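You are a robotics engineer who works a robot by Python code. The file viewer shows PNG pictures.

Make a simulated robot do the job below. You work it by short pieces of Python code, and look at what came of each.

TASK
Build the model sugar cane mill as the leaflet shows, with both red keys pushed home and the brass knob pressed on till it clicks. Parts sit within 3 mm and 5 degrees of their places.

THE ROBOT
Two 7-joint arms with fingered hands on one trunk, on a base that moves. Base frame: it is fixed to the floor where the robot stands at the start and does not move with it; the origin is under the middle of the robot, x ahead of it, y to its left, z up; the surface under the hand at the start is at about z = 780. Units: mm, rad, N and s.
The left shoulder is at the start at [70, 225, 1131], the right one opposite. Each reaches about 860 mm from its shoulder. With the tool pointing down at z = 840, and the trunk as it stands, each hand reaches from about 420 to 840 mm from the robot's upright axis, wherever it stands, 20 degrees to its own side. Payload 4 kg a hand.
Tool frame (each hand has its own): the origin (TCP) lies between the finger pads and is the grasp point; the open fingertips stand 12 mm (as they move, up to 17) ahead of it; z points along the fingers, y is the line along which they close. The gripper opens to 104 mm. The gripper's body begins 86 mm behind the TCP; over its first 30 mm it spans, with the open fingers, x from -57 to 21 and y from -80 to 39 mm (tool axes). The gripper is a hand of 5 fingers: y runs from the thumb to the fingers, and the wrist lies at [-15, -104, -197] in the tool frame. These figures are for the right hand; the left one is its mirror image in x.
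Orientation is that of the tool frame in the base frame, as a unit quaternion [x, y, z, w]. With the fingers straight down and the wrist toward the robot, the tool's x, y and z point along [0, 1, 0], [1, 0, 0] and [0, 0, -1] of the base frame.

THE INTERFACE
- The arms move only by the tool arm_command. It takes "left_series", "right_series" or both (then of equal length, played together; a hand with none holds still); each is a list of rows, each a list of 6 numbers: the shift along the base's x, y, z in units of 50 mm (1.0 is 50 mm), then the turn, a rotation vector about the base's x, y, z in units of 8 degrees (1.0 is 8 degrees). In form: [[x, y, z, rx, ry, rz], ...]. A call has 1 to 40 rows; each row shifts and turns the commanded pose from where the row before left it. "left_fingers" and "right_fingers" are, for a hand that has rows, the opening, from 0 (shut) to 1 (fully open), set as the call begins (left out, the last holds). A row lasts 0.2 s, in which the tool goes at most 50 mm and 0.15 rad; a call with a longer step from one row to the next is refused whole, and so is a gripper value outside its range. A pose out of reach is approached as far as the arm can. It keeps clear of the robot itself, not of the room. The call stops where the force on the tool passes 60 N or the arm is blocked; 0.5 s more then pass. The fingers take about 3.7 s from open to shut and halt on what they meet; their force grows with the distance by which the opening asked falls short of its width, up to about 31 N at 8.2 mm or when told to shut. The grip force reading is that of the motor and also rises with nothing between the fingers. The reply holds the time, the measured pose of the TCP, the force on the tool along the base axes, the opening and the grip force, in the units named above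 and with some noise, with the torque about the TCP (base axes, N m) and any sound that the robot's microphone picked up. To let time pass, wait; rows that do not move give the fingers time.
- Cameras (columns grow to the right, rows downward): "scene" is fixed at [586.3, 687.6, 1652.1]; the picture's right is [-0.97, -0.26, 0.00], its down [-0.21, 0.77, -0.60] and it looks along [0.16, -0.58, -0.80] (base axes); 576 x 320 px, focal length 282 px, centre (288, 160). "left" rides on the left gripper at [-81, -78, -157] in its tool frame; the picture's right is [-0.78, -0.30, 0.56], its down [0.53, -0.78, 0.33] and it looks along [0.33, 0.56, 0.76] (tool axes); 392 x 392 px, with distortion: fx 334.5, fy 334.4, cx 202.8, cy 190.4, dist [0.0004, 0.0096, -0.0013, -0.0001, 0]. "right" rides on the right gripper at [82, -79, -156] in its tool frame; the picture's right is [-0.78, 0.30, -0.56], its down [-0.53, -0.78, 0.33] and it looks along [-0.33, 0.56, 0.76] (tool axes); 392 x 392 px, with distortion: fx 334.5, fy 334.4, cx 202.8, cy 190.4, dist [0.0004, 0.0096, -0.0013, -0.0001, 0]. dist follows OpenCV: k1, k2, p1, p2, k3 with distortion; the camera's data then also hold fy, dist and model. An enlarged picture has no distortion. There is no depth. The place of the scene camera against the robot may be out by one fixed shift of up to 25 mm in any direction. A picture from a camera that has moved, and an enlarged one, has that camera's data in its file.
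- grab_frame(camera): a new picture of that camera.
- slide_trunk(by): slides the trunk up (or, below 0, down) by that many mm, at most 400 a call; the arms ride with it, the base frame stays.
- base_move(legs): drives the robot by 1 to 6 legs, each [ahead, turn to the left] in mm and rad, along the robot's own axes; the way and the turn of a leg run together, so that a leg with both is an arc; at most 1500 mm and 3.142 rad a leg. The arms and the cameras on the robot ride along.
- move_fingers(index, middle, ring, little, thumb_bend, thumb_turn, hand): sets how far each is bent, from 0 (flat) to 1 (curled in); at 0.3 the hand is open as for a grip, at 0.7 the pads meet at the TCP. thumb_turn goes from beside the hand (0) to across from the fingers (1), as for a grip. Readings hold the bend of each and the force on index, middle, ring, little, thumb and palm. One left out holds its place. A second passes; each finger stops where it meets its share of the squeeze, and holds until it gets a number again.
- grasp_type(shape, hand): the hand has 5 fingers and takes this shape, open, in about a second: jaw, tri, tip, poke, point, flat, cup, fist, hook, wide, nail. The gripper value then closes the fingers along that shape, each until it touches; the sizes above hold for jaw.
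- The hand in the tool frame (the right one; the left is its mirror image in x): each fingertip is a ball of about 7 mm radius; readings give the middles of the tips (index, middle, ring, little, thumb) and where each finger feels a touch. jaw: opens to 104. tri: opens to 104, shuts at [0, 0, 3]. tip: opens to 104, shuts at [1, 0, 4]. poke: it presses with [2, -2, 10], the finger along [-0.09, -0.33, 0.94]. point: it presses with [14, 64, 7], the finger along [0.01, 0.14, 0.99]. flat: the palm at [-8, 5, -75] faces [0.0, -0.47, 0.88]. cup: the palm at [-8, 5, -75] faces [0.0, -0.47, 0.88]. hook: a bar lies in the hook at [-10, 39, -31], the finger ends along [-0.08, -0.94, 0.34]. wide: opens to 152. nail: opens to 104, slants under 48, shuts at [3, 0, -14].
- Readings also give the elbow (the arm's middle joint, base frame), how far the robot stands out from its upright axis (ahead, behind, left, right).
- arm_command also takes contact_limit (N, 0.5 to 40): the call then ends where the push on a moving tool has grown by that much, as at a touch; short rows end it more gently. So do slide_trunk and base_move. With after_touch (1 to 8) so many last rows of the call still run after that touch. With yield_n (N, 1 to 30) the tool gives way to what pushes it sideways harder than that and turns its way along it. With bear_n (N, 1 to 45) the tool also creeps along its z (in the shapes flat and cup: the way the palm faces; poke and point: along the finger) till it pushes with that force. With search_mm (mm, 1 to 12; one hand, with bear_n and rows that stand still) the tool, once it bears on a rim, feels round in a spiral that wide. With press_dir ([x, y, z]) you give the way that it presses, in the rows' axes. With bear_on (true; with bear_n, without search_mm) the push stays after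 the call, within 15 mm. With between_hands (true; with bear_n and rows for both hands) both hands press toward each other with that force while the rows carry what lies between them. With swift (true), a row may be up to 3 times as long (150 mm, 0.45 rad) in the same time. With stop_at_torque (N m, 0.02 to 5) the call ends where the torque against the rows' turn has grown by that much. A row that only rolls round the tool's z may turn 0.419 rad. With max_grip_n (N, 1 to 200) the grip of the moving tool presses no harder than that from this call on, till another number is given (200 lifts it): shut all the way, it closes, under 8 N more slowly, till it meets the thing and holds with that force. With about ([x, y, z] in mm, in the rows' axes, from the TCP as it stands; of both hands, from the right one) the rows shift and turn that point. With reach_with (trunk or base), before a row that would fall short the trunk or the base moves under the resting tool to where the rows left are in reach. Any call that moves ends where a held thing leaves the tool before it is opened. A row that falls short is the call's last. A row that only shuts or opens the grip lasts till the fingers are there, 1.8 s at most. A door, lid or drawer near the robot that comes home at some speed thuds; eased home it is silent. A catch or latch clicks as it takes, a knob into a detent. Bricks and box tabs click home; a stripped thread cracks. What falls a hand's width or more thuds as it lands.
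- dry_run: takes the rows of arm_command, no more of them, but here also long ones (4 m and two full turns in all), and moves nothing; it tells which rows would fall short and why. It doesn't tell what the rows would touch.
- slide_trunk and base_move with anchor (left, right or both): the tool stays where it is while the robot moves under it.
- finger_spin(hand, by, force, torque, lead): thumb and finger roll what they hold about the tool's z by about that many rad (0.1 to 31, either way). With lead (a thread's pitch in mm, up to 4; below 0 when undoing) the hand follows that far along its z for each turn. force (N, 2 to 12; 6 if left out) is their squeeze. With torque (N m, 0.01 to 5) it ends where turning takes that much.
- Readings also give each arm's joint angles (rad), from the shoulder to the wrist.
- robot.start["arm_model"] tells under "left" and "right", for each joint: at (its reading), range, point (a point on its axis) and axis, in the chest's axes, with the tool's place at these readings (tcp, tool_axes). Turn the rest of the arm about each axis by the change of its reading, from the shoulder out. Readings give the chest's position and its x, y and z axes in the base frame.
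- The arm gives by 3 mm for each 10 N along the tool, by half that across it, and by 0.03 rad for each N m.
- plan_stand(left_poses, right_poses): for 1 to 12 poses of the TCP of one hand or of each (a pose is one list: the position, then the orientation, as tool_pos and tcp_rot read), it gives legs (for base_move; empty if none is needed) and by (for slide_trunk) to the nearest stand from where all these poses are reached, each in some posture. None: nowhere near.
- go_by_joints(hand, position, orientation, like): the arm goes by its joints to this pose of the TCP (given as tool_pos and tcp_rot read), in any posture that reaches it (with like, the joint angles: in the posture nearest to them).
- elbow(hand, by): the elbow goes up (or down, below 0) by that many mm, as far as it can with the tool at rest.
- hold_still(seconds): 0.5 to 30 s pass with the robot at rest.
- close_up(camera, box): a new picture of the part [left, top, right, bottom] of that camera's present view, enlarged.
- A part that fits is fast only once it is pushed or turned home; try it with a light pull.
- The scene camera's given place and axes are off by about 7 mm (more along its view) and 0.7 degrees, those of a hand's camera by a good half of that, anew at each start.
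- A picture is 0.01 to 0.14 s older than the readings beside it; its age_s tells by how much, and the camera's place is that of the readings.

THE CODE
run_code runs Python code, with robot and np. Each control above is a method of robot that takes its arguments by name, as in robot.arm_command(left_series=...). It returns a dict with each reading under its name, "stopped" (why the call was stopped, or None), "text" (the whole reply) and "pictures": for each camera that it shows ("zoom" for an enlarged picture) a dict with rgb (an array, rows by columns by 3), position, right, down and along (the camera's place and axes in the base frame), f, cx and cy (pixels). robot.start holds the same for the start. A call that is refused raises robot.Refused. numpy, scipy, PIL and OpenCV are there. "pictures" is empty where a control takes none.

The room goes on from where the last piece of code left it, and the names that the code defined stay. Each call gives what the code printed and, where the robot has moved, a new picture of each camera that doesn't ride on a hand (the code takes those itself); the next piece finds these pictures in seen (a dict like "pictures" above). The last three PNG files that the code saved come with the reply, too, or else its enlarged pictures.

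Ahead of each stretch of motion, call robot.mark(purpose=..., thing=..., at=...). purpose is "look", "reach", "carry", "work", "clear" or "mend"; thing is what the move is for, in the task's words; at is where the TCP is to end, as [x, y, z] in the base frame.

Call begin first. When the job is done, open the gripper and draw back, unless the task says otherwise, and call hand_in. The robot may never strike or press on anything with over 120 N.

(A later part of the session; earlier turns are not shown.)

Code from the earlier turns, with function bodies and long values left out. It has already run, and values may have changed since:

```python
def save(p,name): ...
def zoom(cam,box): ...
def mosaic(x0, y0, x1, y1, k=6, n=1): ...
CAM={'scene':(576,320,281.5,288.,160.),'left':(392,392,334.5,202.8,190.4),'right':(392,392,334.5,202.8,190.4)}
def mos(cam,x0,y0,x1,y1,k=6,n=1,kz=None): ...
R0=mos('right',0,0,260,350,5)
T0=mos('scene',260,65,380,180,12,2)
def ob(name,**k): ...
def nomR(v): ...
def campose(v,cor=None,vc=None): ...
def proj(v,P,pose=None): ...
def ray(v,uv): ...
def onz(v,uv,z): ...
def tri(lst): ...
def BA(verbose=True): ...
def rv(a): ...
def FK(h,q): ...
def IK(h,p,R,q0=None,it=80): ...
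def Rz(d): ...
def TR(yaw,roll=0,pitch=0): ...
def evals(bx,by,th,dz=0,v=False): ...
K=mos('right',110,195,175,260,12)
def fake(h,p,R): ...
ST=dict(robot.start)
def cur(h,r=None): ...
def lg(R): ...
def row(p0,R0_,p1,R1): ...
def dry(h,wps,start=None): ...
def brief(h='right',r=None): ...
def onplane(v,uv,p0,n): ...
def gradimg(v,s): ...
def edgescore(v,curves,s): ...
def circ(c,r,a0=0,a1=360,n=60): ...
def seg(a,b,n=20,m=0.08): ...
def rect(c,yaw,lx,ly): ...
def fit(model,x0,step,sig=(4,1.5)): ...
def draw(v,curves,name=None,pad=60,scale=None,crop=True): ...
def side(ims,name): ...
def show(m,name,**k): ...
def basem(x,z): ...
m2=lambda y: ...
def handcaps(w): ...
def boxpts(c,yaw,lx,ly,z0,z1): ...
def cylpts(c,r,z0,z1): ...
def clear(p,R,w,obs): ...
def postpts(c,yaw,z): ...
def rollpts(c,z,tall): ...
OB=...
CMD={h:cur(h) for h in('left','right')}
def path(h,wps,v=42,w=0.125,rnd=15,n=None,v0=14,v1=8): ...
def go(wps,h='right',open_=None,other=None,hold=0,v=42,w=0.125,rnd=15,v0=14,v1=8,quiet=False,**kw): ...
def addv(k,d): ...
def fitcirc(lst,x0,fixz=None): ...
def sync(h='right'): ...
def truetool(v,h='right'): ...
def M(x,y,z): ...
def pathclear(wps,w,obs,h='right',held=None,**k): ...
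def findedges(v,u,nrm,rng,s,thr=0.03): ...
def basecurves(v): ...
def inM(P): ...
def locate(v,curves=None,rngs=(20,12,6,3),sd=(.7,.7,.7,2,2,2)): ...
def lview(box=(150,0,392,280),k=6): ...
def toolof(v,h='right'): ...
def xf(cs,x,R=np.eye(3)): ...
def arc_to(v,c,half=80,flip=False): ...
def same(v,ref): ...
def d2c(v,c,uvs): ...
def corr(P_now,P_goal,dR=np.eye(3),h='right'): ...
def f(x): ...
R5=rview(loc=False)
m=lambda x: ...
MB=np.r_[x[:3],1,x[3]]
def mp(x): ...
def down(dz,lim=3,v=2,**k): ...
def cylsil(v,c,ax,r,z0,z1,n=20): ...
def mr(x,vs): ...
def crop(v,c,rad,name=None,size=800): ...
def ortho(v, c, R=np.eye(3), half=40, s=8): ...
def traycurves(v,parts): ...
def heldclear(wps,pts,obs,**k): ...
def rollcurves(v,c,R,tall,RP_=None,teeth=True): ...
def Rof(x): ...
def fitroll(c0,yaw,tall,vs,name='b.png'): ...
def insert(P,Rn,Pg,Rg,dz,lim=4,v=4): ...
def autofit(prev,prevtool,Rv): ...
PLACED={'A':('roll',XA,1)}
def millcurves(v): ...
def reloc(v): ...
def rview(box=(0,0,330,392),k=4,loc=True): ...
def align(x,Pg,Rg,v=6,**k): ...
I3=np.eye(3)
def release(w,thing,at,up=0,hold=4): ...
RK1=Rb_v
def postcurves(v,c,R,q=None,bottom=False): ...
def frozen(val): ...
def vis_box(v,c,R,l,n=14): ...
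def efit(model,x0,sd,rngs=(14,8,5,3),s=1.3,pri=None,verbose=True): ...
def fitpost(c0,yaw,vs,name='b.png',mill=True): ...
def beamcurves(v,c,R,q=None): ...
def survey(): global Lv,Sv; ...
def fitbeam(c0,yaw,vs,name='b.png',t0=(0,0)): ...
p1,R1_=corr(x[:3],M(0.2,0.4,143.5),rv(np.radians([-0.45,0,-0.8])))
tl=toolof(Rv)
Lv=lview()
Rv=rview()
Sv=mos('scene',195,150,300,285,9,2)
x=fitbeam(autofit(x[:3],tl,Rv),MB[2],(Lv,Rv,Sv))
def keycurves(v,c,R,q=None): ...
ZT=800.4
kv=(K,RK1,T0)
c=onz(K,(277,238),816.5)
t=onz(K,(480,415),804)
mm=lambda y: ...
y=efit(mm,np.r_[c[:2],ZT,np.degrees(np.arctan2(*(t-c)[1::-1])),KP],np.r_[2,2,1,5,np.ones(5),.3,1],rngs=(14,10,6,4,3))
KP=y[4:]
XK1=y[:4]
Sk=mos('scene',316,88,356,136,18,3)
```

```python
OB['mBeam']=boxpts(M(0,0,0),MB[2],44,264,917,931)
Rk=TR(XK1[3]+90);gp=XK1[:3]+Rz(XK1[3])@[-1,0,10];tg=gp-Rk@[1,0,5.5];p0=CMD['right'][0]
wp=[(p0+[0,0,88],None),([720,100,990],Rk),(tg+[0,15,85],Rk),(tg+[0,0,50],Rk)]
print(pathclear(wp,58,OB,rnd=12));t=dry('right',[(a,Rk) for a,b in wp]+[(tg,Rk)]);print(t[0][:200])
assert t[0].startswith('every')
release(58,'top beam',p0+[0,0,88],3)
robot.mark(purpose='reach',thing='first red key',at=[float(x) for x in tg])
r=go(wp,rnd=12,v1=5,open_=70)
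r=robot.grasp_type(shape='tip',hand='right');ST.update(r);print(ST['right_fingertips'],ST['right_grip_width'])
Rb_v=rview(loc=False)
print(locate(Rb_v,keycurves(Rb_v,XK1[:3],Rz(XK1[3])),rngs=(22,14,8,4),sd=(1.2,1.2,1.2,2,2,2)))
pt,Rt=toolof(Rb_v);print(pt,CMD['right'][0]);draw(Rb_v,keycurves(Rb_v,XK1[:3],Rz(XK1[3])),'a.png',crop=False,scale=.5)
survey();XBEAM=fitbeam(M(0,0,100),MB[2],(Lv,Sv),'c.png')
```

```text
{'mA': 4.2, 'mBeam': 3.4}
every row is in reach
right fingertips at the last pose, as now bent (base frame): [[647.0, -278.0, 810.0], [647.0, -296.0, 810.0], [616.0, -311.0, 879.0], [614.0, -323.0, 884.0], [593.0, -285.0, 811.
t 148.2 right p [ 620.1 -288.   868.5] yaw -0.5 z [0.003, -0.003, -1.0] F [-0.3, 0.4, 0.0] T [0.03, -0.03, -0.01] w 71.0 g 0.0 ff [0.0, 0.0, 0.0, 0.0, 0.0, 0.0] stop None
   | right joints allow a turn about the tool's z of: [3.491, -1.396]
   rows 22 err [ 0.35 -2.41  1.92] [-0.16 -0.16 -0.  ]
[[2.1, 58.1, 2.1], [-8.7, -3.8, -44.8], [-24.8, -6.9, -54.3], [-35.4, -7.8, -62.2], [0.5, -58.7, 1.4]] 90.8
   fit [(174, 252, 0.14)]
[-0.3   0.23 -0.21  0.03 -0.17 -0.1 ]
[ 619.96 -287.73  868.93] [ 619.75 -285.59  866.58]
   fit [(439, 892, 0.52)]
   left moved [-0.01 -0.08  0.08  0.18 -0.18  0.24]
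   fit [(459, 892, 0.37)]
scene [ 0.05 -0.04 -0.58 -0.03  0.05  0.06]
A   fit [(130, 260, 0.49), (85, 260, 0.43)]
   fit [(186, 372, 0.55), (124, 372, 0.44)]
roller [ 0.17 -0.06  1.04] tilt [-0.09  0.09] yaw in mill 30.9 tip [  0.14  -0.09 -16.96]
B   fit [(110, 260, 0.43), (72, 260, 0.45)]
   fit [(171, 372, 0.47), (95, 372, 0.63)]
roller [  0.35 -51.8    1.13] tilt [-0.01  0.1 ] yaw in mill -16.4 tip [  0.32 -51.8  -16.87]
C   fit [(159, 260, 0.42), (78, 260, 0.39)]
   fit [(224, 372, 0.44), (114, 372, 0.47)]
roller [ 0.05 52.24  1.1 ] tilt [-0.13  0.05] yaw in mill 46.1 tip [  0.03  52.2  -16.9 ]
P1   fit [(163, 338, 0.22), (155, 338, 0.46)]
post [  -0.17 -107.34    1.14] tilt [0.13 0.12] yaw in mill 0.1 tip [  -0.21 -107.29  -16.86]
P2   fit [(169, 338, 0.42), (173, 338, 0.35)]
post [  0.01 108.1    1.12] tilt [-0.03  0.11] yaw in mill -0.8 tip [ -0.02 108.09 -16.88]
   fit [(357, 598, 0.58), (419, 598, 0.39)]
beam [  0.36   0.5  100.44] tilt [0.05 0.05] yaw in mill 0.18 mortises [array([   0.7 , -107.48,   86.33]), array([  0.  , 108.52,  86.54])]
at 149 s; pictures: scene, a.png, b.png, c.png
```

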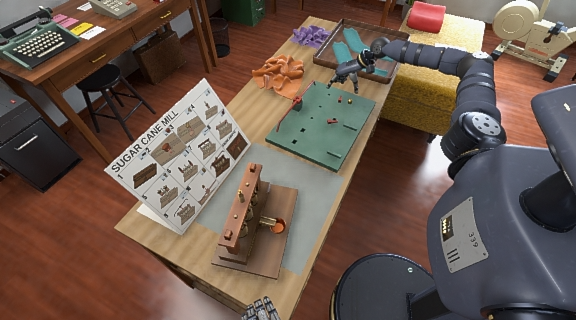

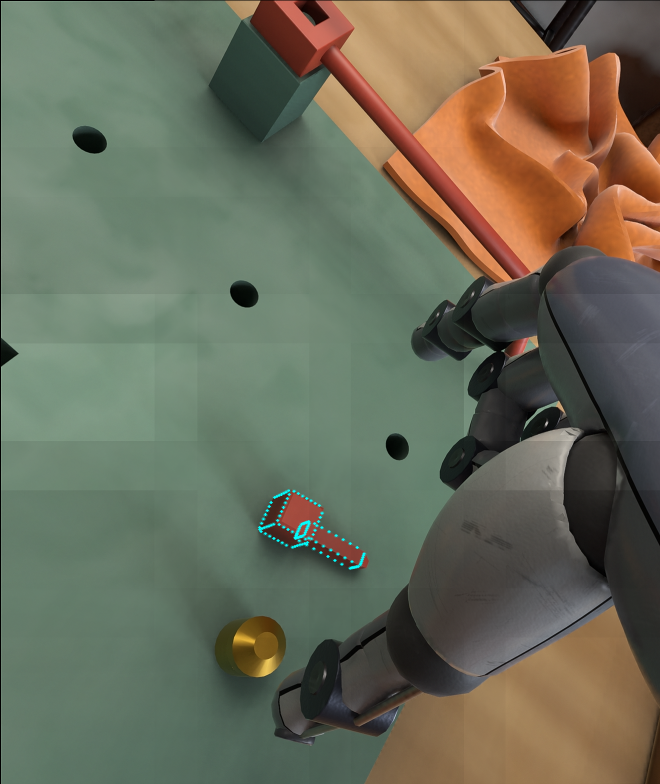

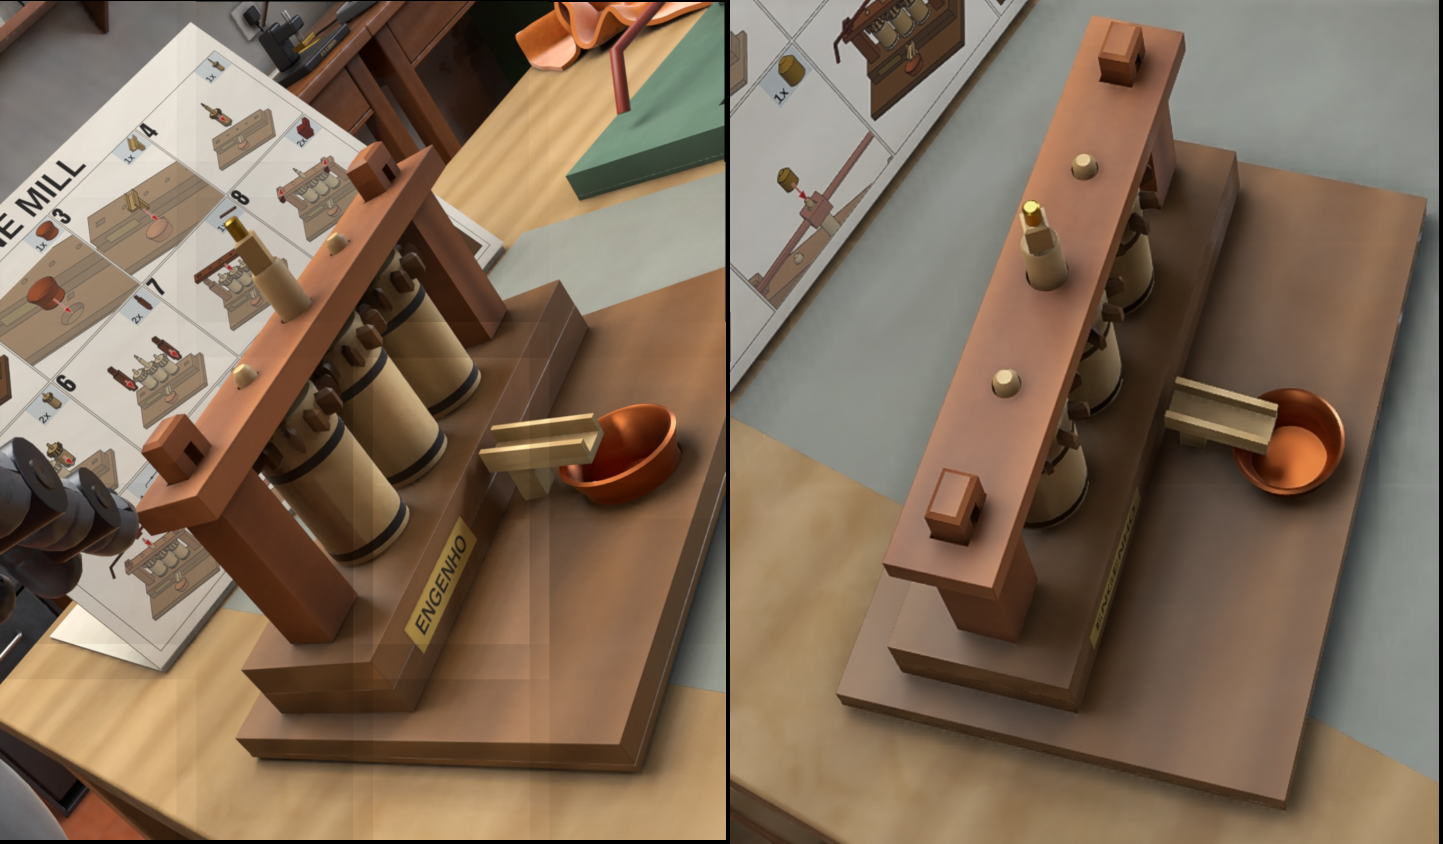

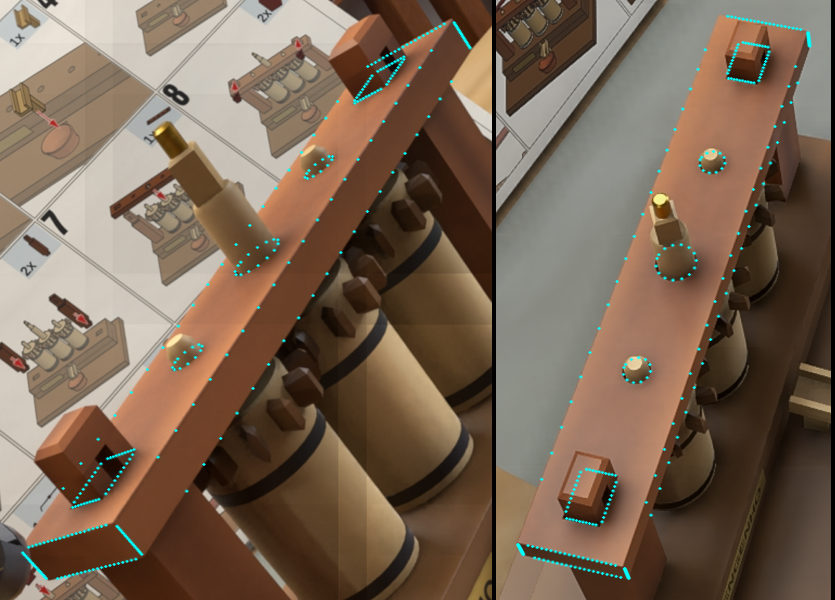

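```python
RKN=Rb_v
CMD['right']=(CMD['right'][0]+[0,-2,2.3],CMD['right'][1])
r=go([(tg+[0,0,12],None)],open_=26,v=2.6,v0=2.6,v1=2.6);print(ST['right_fingertips'])
Rb_v=rview(loc=False)
print(locate(Rb_v,keycurves(Rb_v,XK1[:3],Rz(XK1[3])),rngs=(22,14,8,4),sd=(1.2,1.2,1.2,2,2,2)))
pt,Rt=toolof(Rb_v);print(pt,CMD['right'][0],Rt.T@(gp-pt))
Sk=mos('scene',322,80,362,115,18,3)
side([draw(Rb_v,keycurves(Rb_v,XK1[:3],Rz(XK1[3])),pad=250),Sk['rgb']],'a.png')
```

```text
t 152.7 right p [ 617.9 -287.4  828.8] yaw -0.5 z [0.003, -0.003, -1.0] F [-0.3, 0.9, 0.9] T [-0.01, 0.0, 0.01] w 23.7 g 0.2 ff [0.0, 0.0, 0.0, 0.1, 0.1, 0.0] stop None
   | right joints allow a turn about the tool's z of: [0.175, -1.396]
   rows 16 err [-1.85 -1.81  0.22] [-0.16 -0.16 -0.  ]
[[1.1, 20.4, 4.1], [-9.2, -4.0, -46.9], [-24.8, -6.9, -54.3], [-36.8, -8.3, -62.4], [-0.1, -21.0, 3.1]]
   fit [(164, 252, 0.19)]
[ 0.48 -0.51 -0.12  0.31  0.6  -0.31]
[ 618.81 -287.4   828.86] [ 619.75 -285.59  828.58] [ 2.85  0.86 17.77]
at 153 s; pictures: scene, a.png
```

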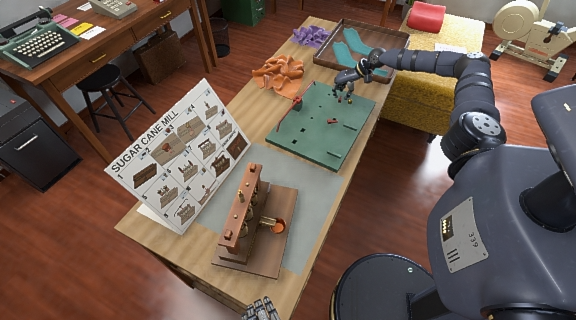

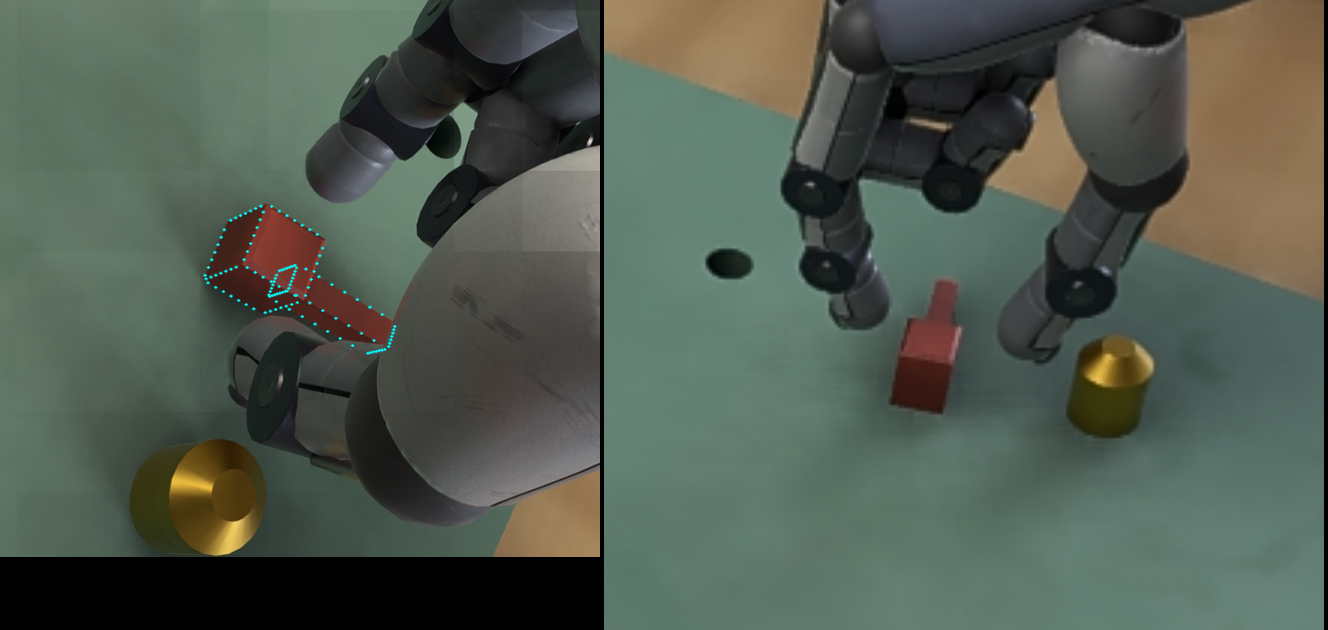

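```python
PTIP=np.array([0.7,-0.5,5.5])
e=gp-(pt+Rt@PTIP)
r=go([(CMD['right'][0]+e*[1,1,.3],None),(CMD['right'][0]+e,None)],v=4,rnd=1,contact_limit=3)
def keyoff(X,R_,gp):
    global Rb_v,pt,Rt
    Rb_v=rview((60,120,300,360),5,loc=False)
    print(locate(Rb_v,keycurves(Rb_v,X[:3],R_),rngs=(22,14,8,4),sd=(1.2,1.2,1.2,2,2,2)))
    pt,Rt=toolof(Rb_v);print(pt,CMD['right'][0],Rt.T@(gp-pt));return Rt.T@(gp-pt)
off=keyoff(XK1,Rz(XK1[3]),gp)
if np.abs(off-PTIP).max()<1.6:
    r=go([(CMD['right'][0],None)],open_=0,max_grip_n=7.9,hold=2);print(ST['right_fingertips'])
G=mos('right',100,150,280,340,4);Sk=mos('scene',322,80,362,115,18,3);side([G['rgb'],Sk['rgb']],'a.png')
```

```text
t 154.0 right p [ 619.  -284.7  816.8] yaw -0.5 z [0.003, -0.003, -1.0] F [0.5, 0.0, 0.3] T [0.01, -0.04, -0.01] w 23.7 g 0.1 ff [0.0, 0.0, 0.0, 0.0, 0.1, 0.1] stop None
   | right joints allow a turn about the tool's z of: [0.175, -1.222]
   rows 4 err [-2.17 -1.22  0.49] [-0.16 -0.16 -0.  ]
   fit [(143, 252, 0.18)]
[ 0.53 -0.37  0.    0.38  0.28 -0.01]
[ 620.26 -284.81  815.86] [ 621.17 -283.48  816.31] [ 0.23 -0.51  4.77]
t 155.9 right p [ 619.  -284.9  816.6] yaw -0.5 z [0.003, -0.003, -1.0] F [-0.7, -0.7, -0.2] T [0.0, -0.01, -0.02] w 9.3 g 8.0 ff [7.5, 0.1, 0.1, 0.0, 7.5, 0.0] stop None
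   | right_mean force: [-0.15, -0.1, -0.15]
   | right_touch: [[1.3, 5.3, 3.8], -, -, -, [-0.3, -9.0, 2.4]]
   | right joints allow a turn about the tool's z of: [0.175, -1.222]
   rows 1 err [-2.17 -1.42  0.29] [-0.16 -0.16 -0.  ]
[[1.4, 9.9, 3.9], [-9.0, -2.9, -56.3], [-24.1, -6.9, -63.4], [-36.5, -7.4, -68.8], [-0.2, -13.0, 3.3]]
at 156 s; pictures: scene, a.png
```

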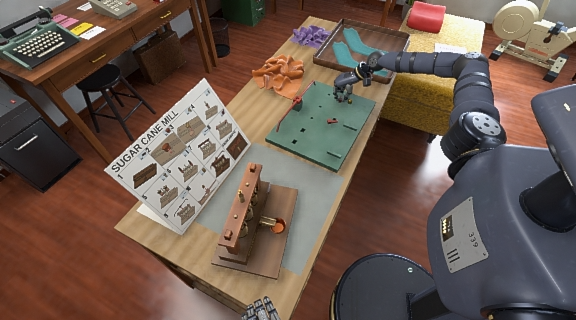

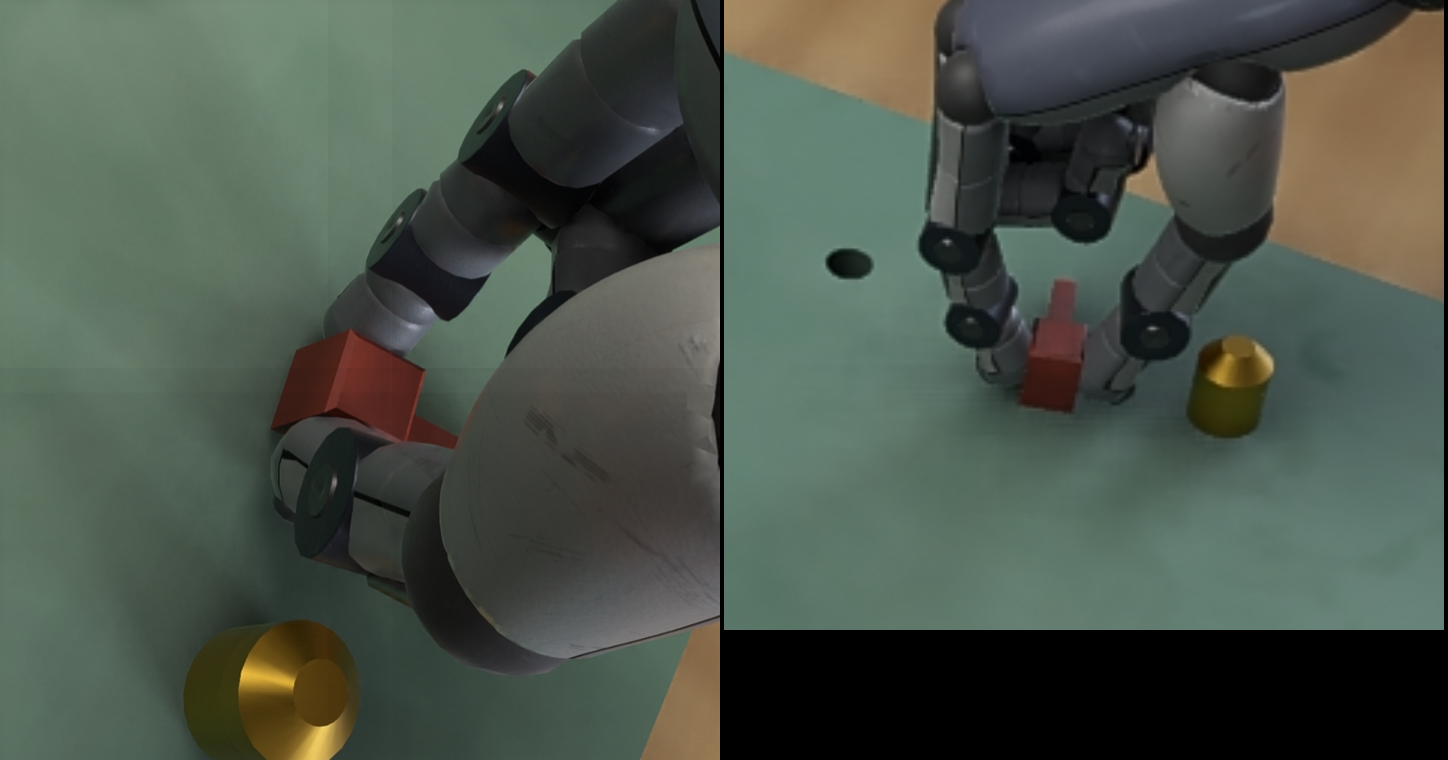

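```python
p0,Rc=CMD['right'];o=p0+(XK1[:3]-pt)
p1,R1_=corr(o,M(-62,-107.6,104),Rz(MB[2]-XK1[3]))
wp=[(p0+[0,0,50],Rc),([660,60,925],TR(65)),(p1+[-22,-8,6],R1_),(p1,R1_)]
print(pathclear(wp,13,OB,rnd=12));t=dry('right',wp+[(p1+[50,0,-4],R1_)]);print(t[0][:100]);assert t[0].startswith('every')
robot.mark(purpose='carry',thing='first red key',at=[float(x) for x in p1])
tl=(pt,Rt);r=go(wp,v0=4,v1=3,rnd=12)
def millcurves(v):
    cs=basecurves(v)+beamcurves(v,XBEAM[:3],Rof(XBEAM))
    for k,(t,x_,tall) in PLACED.items():
        cs+=rollcurves(v,x_[:3],Rof(x_),tall,teeth=False)[1:-2] if t=='roll' else postcurves(v,x_[:3],Rof(x_))
    return cs
def around(cam,ref,P,half,k,n=1):
    u=(proj(ref,P)-[ref['cx'],ref['cy']])/ref['f']*CAM[cam][2]+CAM[cam][3:5];u=np.round(u)
    return same(mos(cam,u[0]-half,u[1]-half,u[0]+half,u[1]+half,k,n),ref)
def keyviews(c):
    global Lv,Rv,KV
    Lv=lview();Rv=rview();KV=(around('left',Lv,c,32,10,2),around('right',Rv,c,64,5),around('scene',Sv,c,20,14,3));return KV
def fitkey(c0,rot,vs,name='b.png',rngs=(25,18,12,8,5,3)):
    m=lambda x:[(v,keycurves(v,x[:3],Rof(x))) for v in vs]
    x=efit(m,np.r_[c0,rot],[2,2,2,5,5,5],rngs=rngs);show(m(x),name,crop=False,scale=1)
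    print('key',inM(x[:3]),'tilt',x[3:5],'yaw in mill',round(x[5]-MB[2],1),'tip',inM(x[:3]+Rof(x)@[36,0,4]));return x
keyviews(M(-45,-107.6,108));x=fitkey(autofit(XK1[:3],tl,Rv),[0,0,MB[2]],KV)
```

```text
{'k1': -5.2, 'knob': 11.7}
every row is in reach
right fingertips at the last pose, as now bent (base frame): [[805.0, 249.0, 9
t 160.3 right p [753.5 237.1 948.8] yaw 92.4 z [-0.0, 0.006, -1.0] F [0.7, -0.3, -0.3] T [0.02, -0.02, -0.02] w 10.0 g 8.1 ff [7.4, 0.1, 0.0, 0.0, 7.5, 0.0] stop None
   | right_touch: [[1.0, 5.1, 4.2], -, -, -, [1.7, -7.5, 3.3]]
   | right joints allow a turn about the tool's z of: [3.665, -2.094]
   rows 20 err [-1.8  -1.31 -0.67] [ 0.34  0.01 -0.36]
   fit [(447, 892, 0.48)]
   left moved [-0.03  0.09 -0.03 -0.41 -0.11  0.15]
   fit [(1096, 2646, 0.39)]
   right vc [-1.02 -0.3  -1.07 -0.57  0.03  2.13] tool [752.73 237.66 949.11] cmd [755.3  238.41 949.47]
   fit [(94, 252, 0.93), (94, 252, 0.68), (88, 252, 0.91)]
key [ -64.93 -109.75  104.35] tilt [-0.94  0.77] yaw in mill 1.9 tip [ -28.9  -108.47  107.82]
at 160 s; pictures: scene, b.png
```

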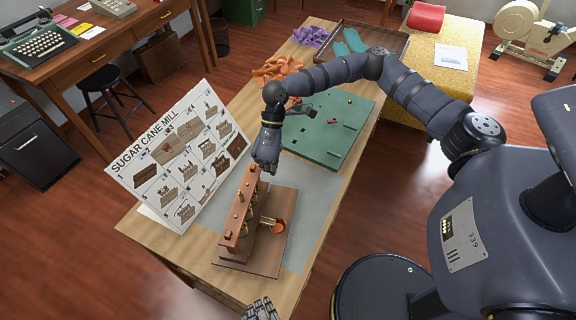

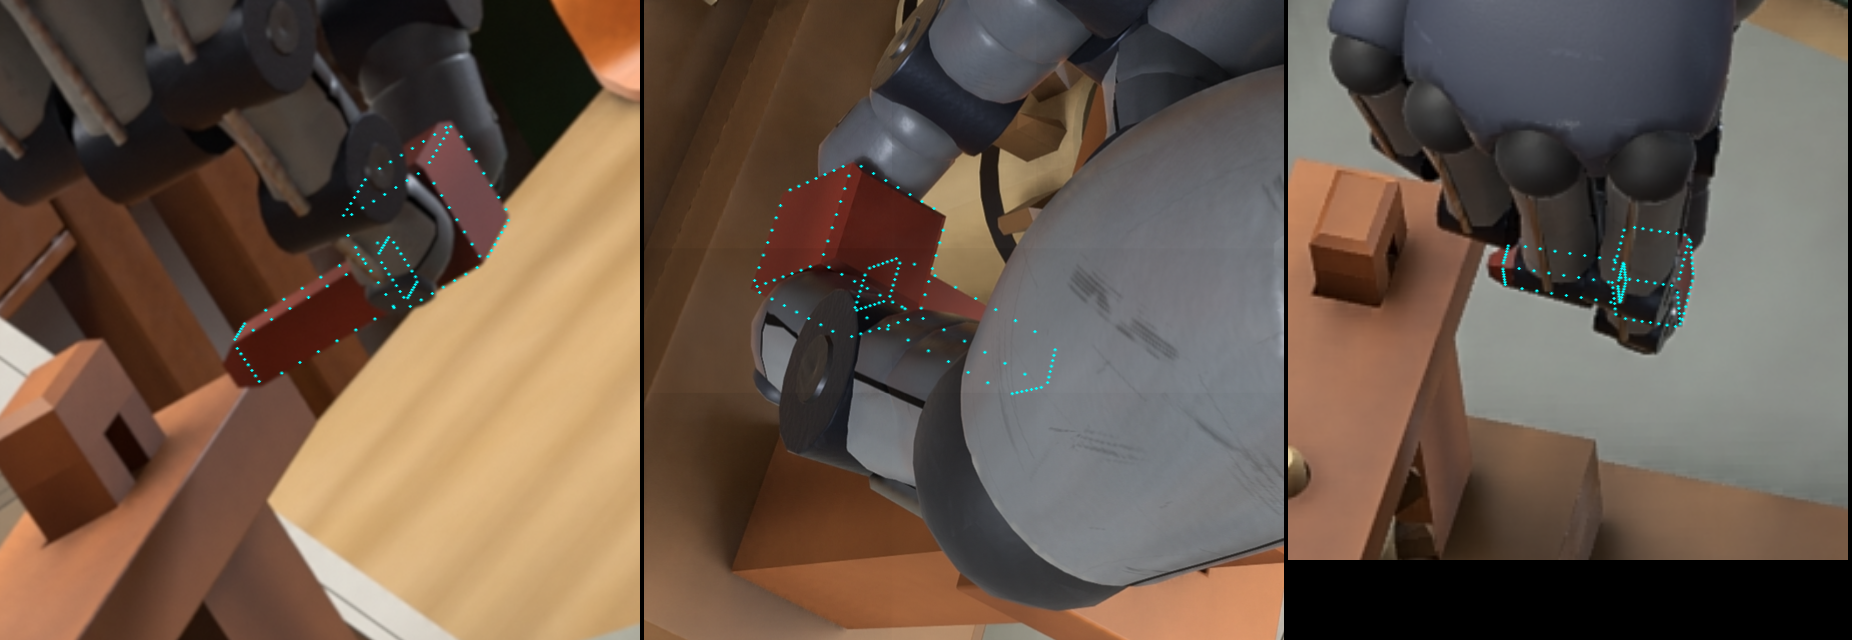

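```python
OB.pop('k1')
def hole(k):
    x_=PLACED[k][1];return inM(x_[:3]+Rof(x_)@[-7.1,0,103.5]),x_[5]-MB[2]
H1,hy1=hole('P1');print(H1,hy1)
p1,R1_=corr(x[:3],M(-45,H1[1],100.9),Rz(MB[2]+hy1)@Rof(x).T)
r=go([(p1+[-6,-0.3,1],R1_),(p1,None)],v=5,w=.04,rnd=2,v0=3,v1=2,contact_limit=3)
keyviews(M(-28,-107.6,108));x=fitkey(M(-45,H1[1],100.9),[0,0,MB[2]],KV)
```

```text
[  -7.06 -107.6   104.66] 0.11374777887681375
t 161.8 right p [772.7 239.5 946.2] yaw 90.8 z [0.016, 0.018, -1.0] F [-0.5, -0.1, 0.0] T [0.03, 0.01, 0.01] w 10.0 g 8.1 ff [7.4, 0.0, 0.0, 0.1, 7.5, 0.0] stop None
   | right_touch: [[0.6, 4.9, 4.1], -, -, -, [0.9, -8.5, 2.4]]
   | right joints allow a turn about the tool's z of: [3.665, -2.094]
   rows 5 err [-2.29 -1.72  0.11] [ 0.12 -0.11 -0.13]
   fit [(451, 892, 0.53)]
   left moved [-0.03 -0.01  0.01  0.07 -0.01 -0.13]
   fit [(1248, 2646, 0.44)]
   right vc [-1.26 -1.52 -0.43 -0.2  -1.81 -0.08] tool [772.34 240.14 945.83] cmd [774.99 241.22 946.09]
   fit [(99, 252, 0.74), (88, 252, 0.46), (75, 252, 1.23)]
key [ -45.31 -108.27  101.38] tilt [-0.11  0.05] yaw in mill 0.8 tip [  -9.31 -107.76  105.35]
at 162 s; pictures: scene, b.png
```

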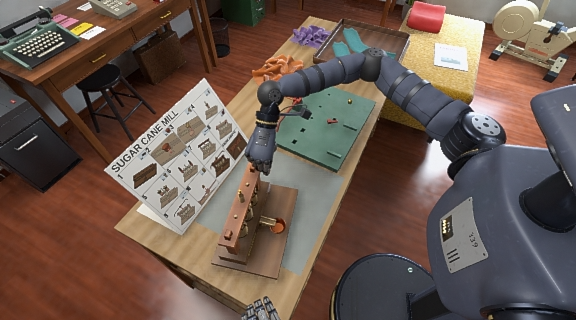

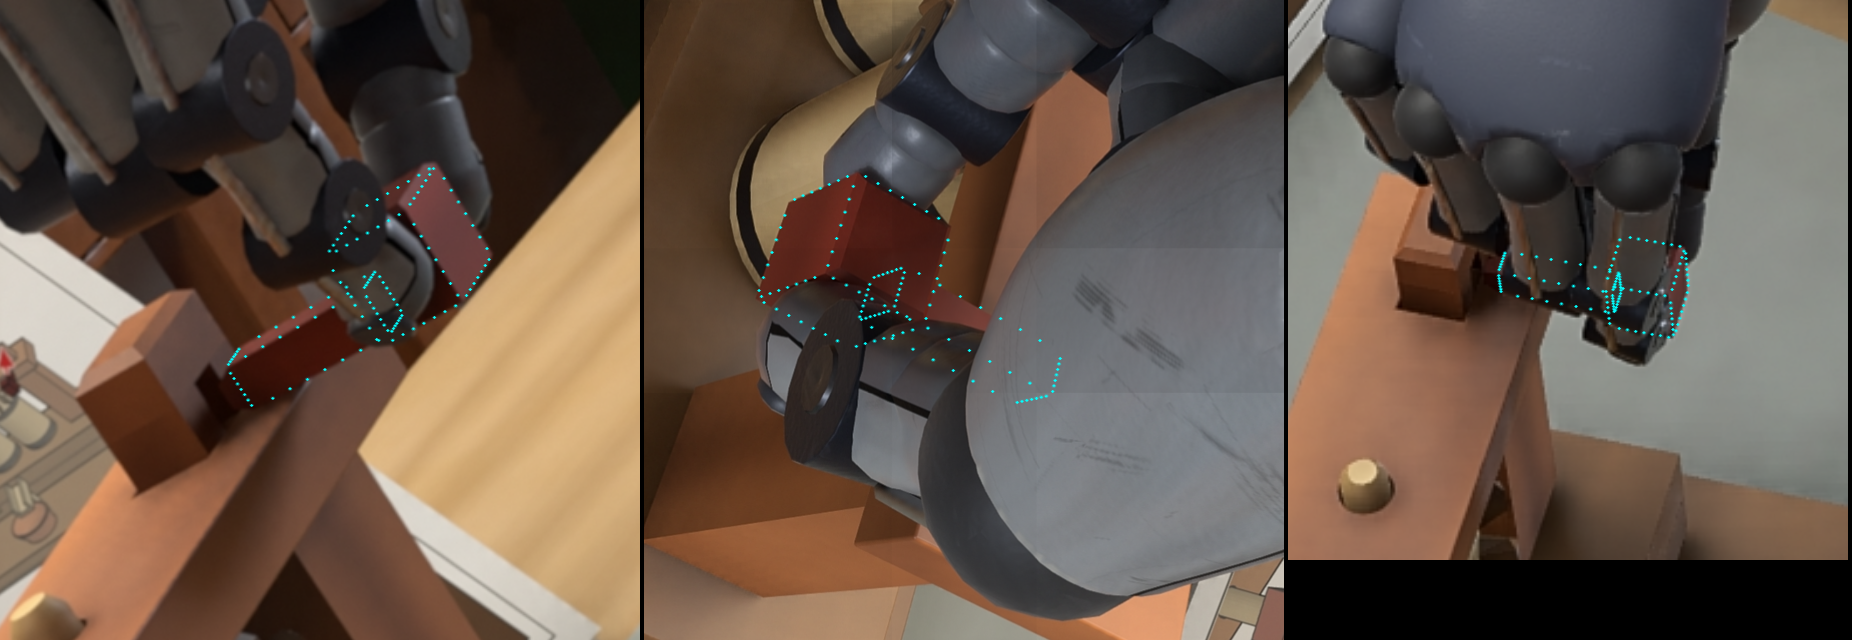

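```python
ux=Rz(MB[2])[:,0];uy=Rz(MB[2])[:,1]
p1=CMD['right'][0]+2*ux+0.4*uy-[0,0,0.4]
r=go([(p1,None),(p1+31*ux,None)],v=3,rnd=.5,v0=2,v1=1.5,contact_limit=5,hold=0)
tl=toolof(Rv);keyviews(M(-10,-107.6,108));x=fitkey(autofit(x[:3],tl,Rv),[0,0,MB[2]],KV)
```

```text
t 164.4 right p [805.9 240.9 945.8] yaw 90.8 z [0.016, 0.018, -1.0] F [-0.6, 0.7, 1.1] T [-0.02, 0.02, -0.01] w 10.0 g 8.1 ff [7.6, 0.1, 0.1, 0.0, 7.7, 0.0] stop None
   | right_touch: [[1.2, 5.2, 5.2], -, -, -, [0.4, -8.2, 1.7]]
   | right joints allow a turn about the tool's z of: [4.014, -1.745]
   rows 12 err [-2.03 -2.31  0.11] [ 0.12 -0.11 -0.13]
   fit [(436, 892, 0.49)]
   left moved [ 0.02  0.02 -0.02 -0.03  0.11 -0.15]
   fit [(1128, 2646, 0.54)]
   right vc [-0.84 -2.39 -1.62 -0.13 -0.45  0.71] tool [804.99 242.26 945.22] cmd [807.93 243.21 945.69]
   fit [(55, 252, 0.66), (73, 252, 0.44), (42, 252, 1.21)]
key [ -13.22 -107.28  100.65] tilt [-1.31  6.42] yaw in mill -0.3 tip [  23.   -107.46  100.57]
at 164 s; pictures: scene, b.png
```

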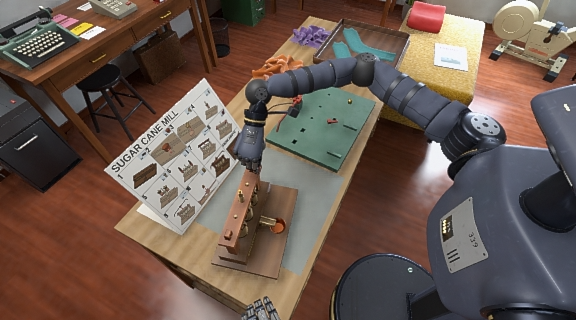

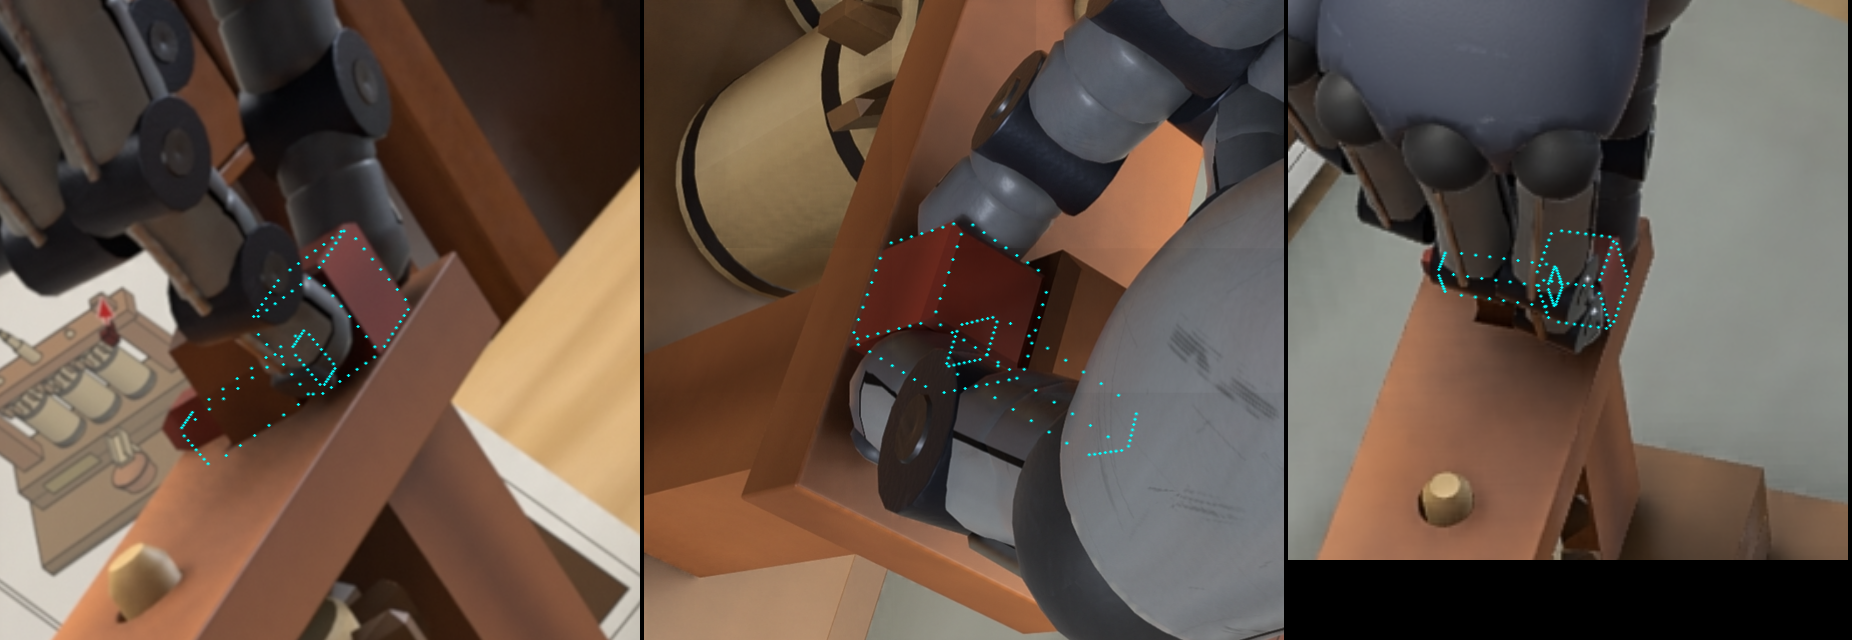

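```python
Sv=same(mos('scene',195,160,300,285,9,2),Sv);fitbeam(XBEAM[:3],XBEAM[5],(Lv,Sv))
p1=CMD['right'][0]
r=go([(p1+3*ux,None)],v=.8,v0=.8,v1=.8,contact_limit=4,hold=3)
tl=toolof(Rv);keyviews(M(-10,-107.6,108));Sv=same(mos('scene',195,160,300,285,9,2),Sv);fitbeam(XBEAM[:3],XBEAM[5],(Lv,Sv));fitpost(PLACED['P1'][1][:3],MB[2],(Lv,Rv))
x=fitkey(autofit(M(-13,-107.5,101),tl,Rv),[0,0,MB[2]],KV,rngs=(10,6,4,3))
```

```text
fit [(346, 598, 0.58), (372, 598, 0.39)]
beam [  1.13   0.41 100.47] tilt [0.03 0.43] yaw in mill 0.49 mortises [array([   1.95, -107.58,   86.37]), array([  0.11, 108.42,  86.58])]
t 166.6 right p [809.2 241.2 945.9] yaw 90.8 z [0.016, 0.018, -1.0] F [-1.0, -0.2, 1.9] T [-0.03, 0.05, -0.02] w 10.1 g 7.6 ff [7.5, 0.1, 0.1, 0.1, 7.8, 0.1] stop None
   | right_mean force: [-0.74, -0.29, 0.54]
   | right_touch: [[0.9, 3.9, 4.2], -, -, -, [1.1, -8.0, 1.8]]
   | right joints allow a turn about the tool's z of: [4.014, -1.222]
   rows 4 err [-1.73 -2.15  0.21] [ 0.12 -0.11 -0.13]
   fit [(446, 892, 0.44)]
   left moved [ 0.02 -0.04 -0.04  0.24  0.16 -0.04]
   fit [(1006, 2646, 0.65)]
   right vc [ 0.54 -0.22 -0.58  2.51 -2.86  1.96] tool [809.59 242.28 945.22] cmd [810.93 243.35 945.69]
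   fit [(341, 598, 0.4), (382, 598, 0.39)]
beam [  2.52   0.53 100.85] tilt [-0.08  1.06] yaw in mill 1.51 mortises [array([   5.09, -107.44,   86.86]), array([ -0.58, 108.49,  86.85])]
   fit [(87, 338, 0.5), (98, 338, 0.68)]
post [   0.61 -108.16    1.87] tilt [ 0.33 -0.63] yaw in mill 0.3 tip [   0.81 -108.07  -16.13]
   fit [(91, 252, 0.47), (80, 252, 0.31), (60, 252, 0.76)]
key [  -8.78 -108.27  101.47] tilt [-0.4   1.52] yaw in mill 0.4 tip [  27.31 -107.99  104.5 ]
at 167 s; pictures: scene, b.png
```

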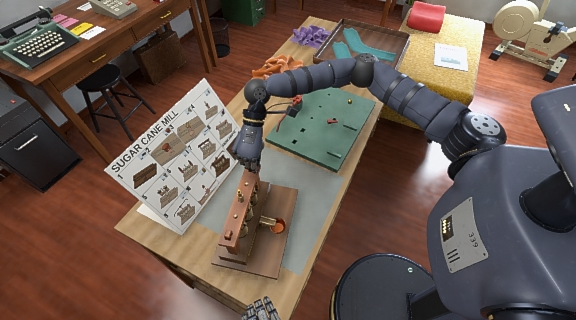

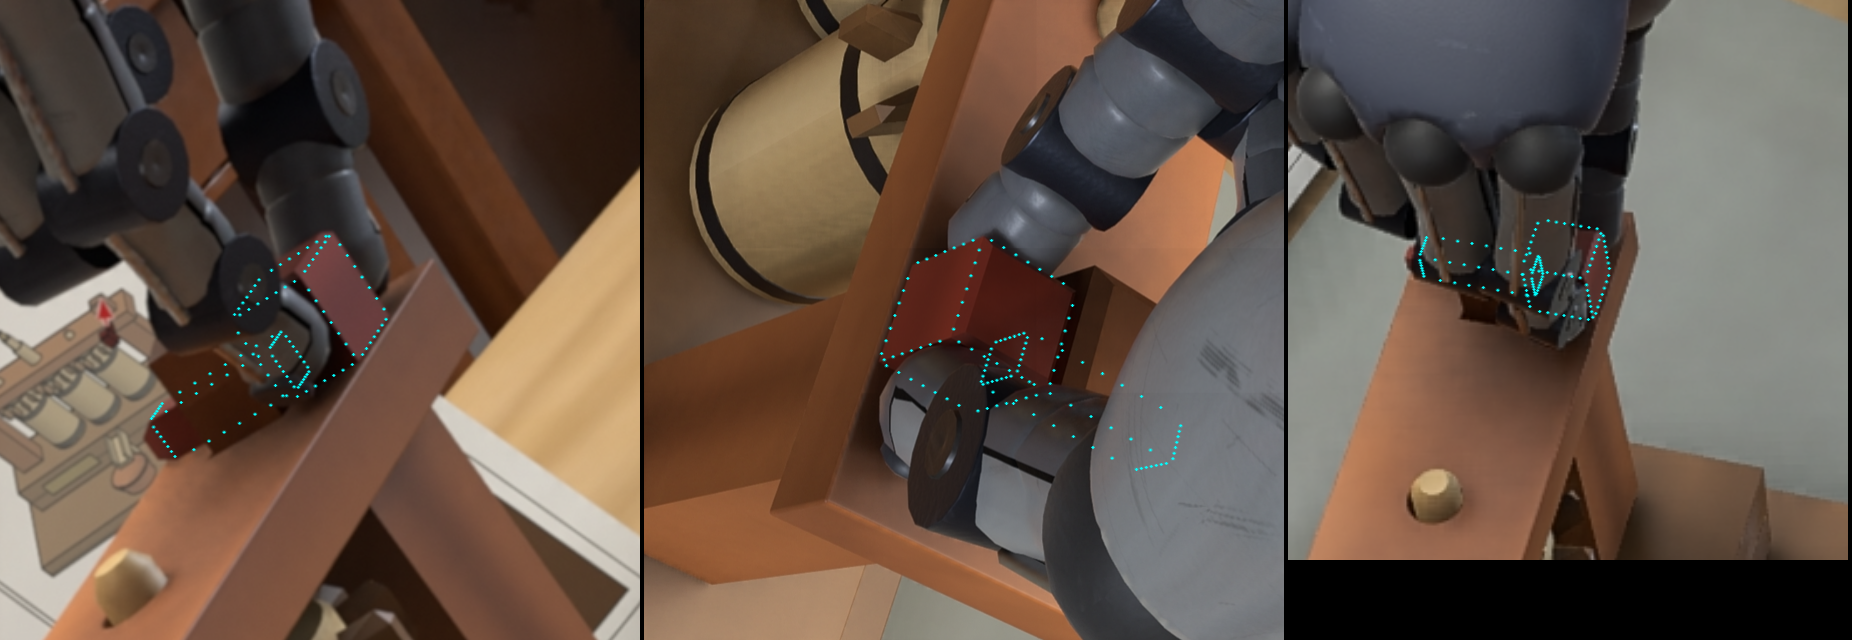

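```python
r=go([(CMD['right'][0]-4*ux,None)],v=1.5,v0=1.5,v1=1)
tl=toolof(Rv);keyviews(M(-10,-107.6,108));Sv=same(mos('scene',195,160,300,285,9,2),Sv);fitbeam(XBEAM[:3],XBEAM[5],(Lv,Sv))
x=fitkey(autofit(x[:3],tl,Rv),[0,0,MB[2]],KV,rngs=(10,6,4,3))
```

```text
t 167.4 right p [805.7 242.4 945.1] yaw 90.8 z [0.016, 0.018, -1.0] F [-0.8, -0.7, 1.5] T [0.01, 0.01, 0.0] w 10.4 g 7.6 ff [7.4, 0.1, 0.0, 0.0, 7.9, 0.0] stop None
   | right_touch: [[0.9, 4.9, 4.3], -, -, -, [1.2, -7.9, 2.5]]
   | right joints allow a turn about the tool's z of: [4.014, -1.745]
   rows 3 err [-1.23 -0.76 -0.59] [ 0.12 -0.11 -0.13]
   fit [(464, 892, 0.45)]
   left moved [-0.01  0.02 -0.06  0.02  0.03 -0.08]
   fit [(1131, 2646, 0.5)]
   right vc [-0.36 -0.59  0.02  0.82  0.65  2.94] tool [805.45 242.47 944.69] cmd [806.93 243.16 945.69]
   fit [(357, 598, 0.54), (391, 598, 0.37)]
beam [  0.87   0.65 100.53] tilt [-0.01  0.02] yaw in mill 0.69 mortises [array([   2.16, -107.35,   86.56]), array([ -0.42, 108.64,  86.51])]
   fit [(71, 252, 0.45), (80, 252, 0.48), (62, 252, 0.97)]
key [ -12.06 -107.38  100.35] tilt [ 0.36 -0.55] yaw in mill -0.2 tip [  23.9  -107.54  104.7 ]
at 167 s; pictures: scene, b.png
```

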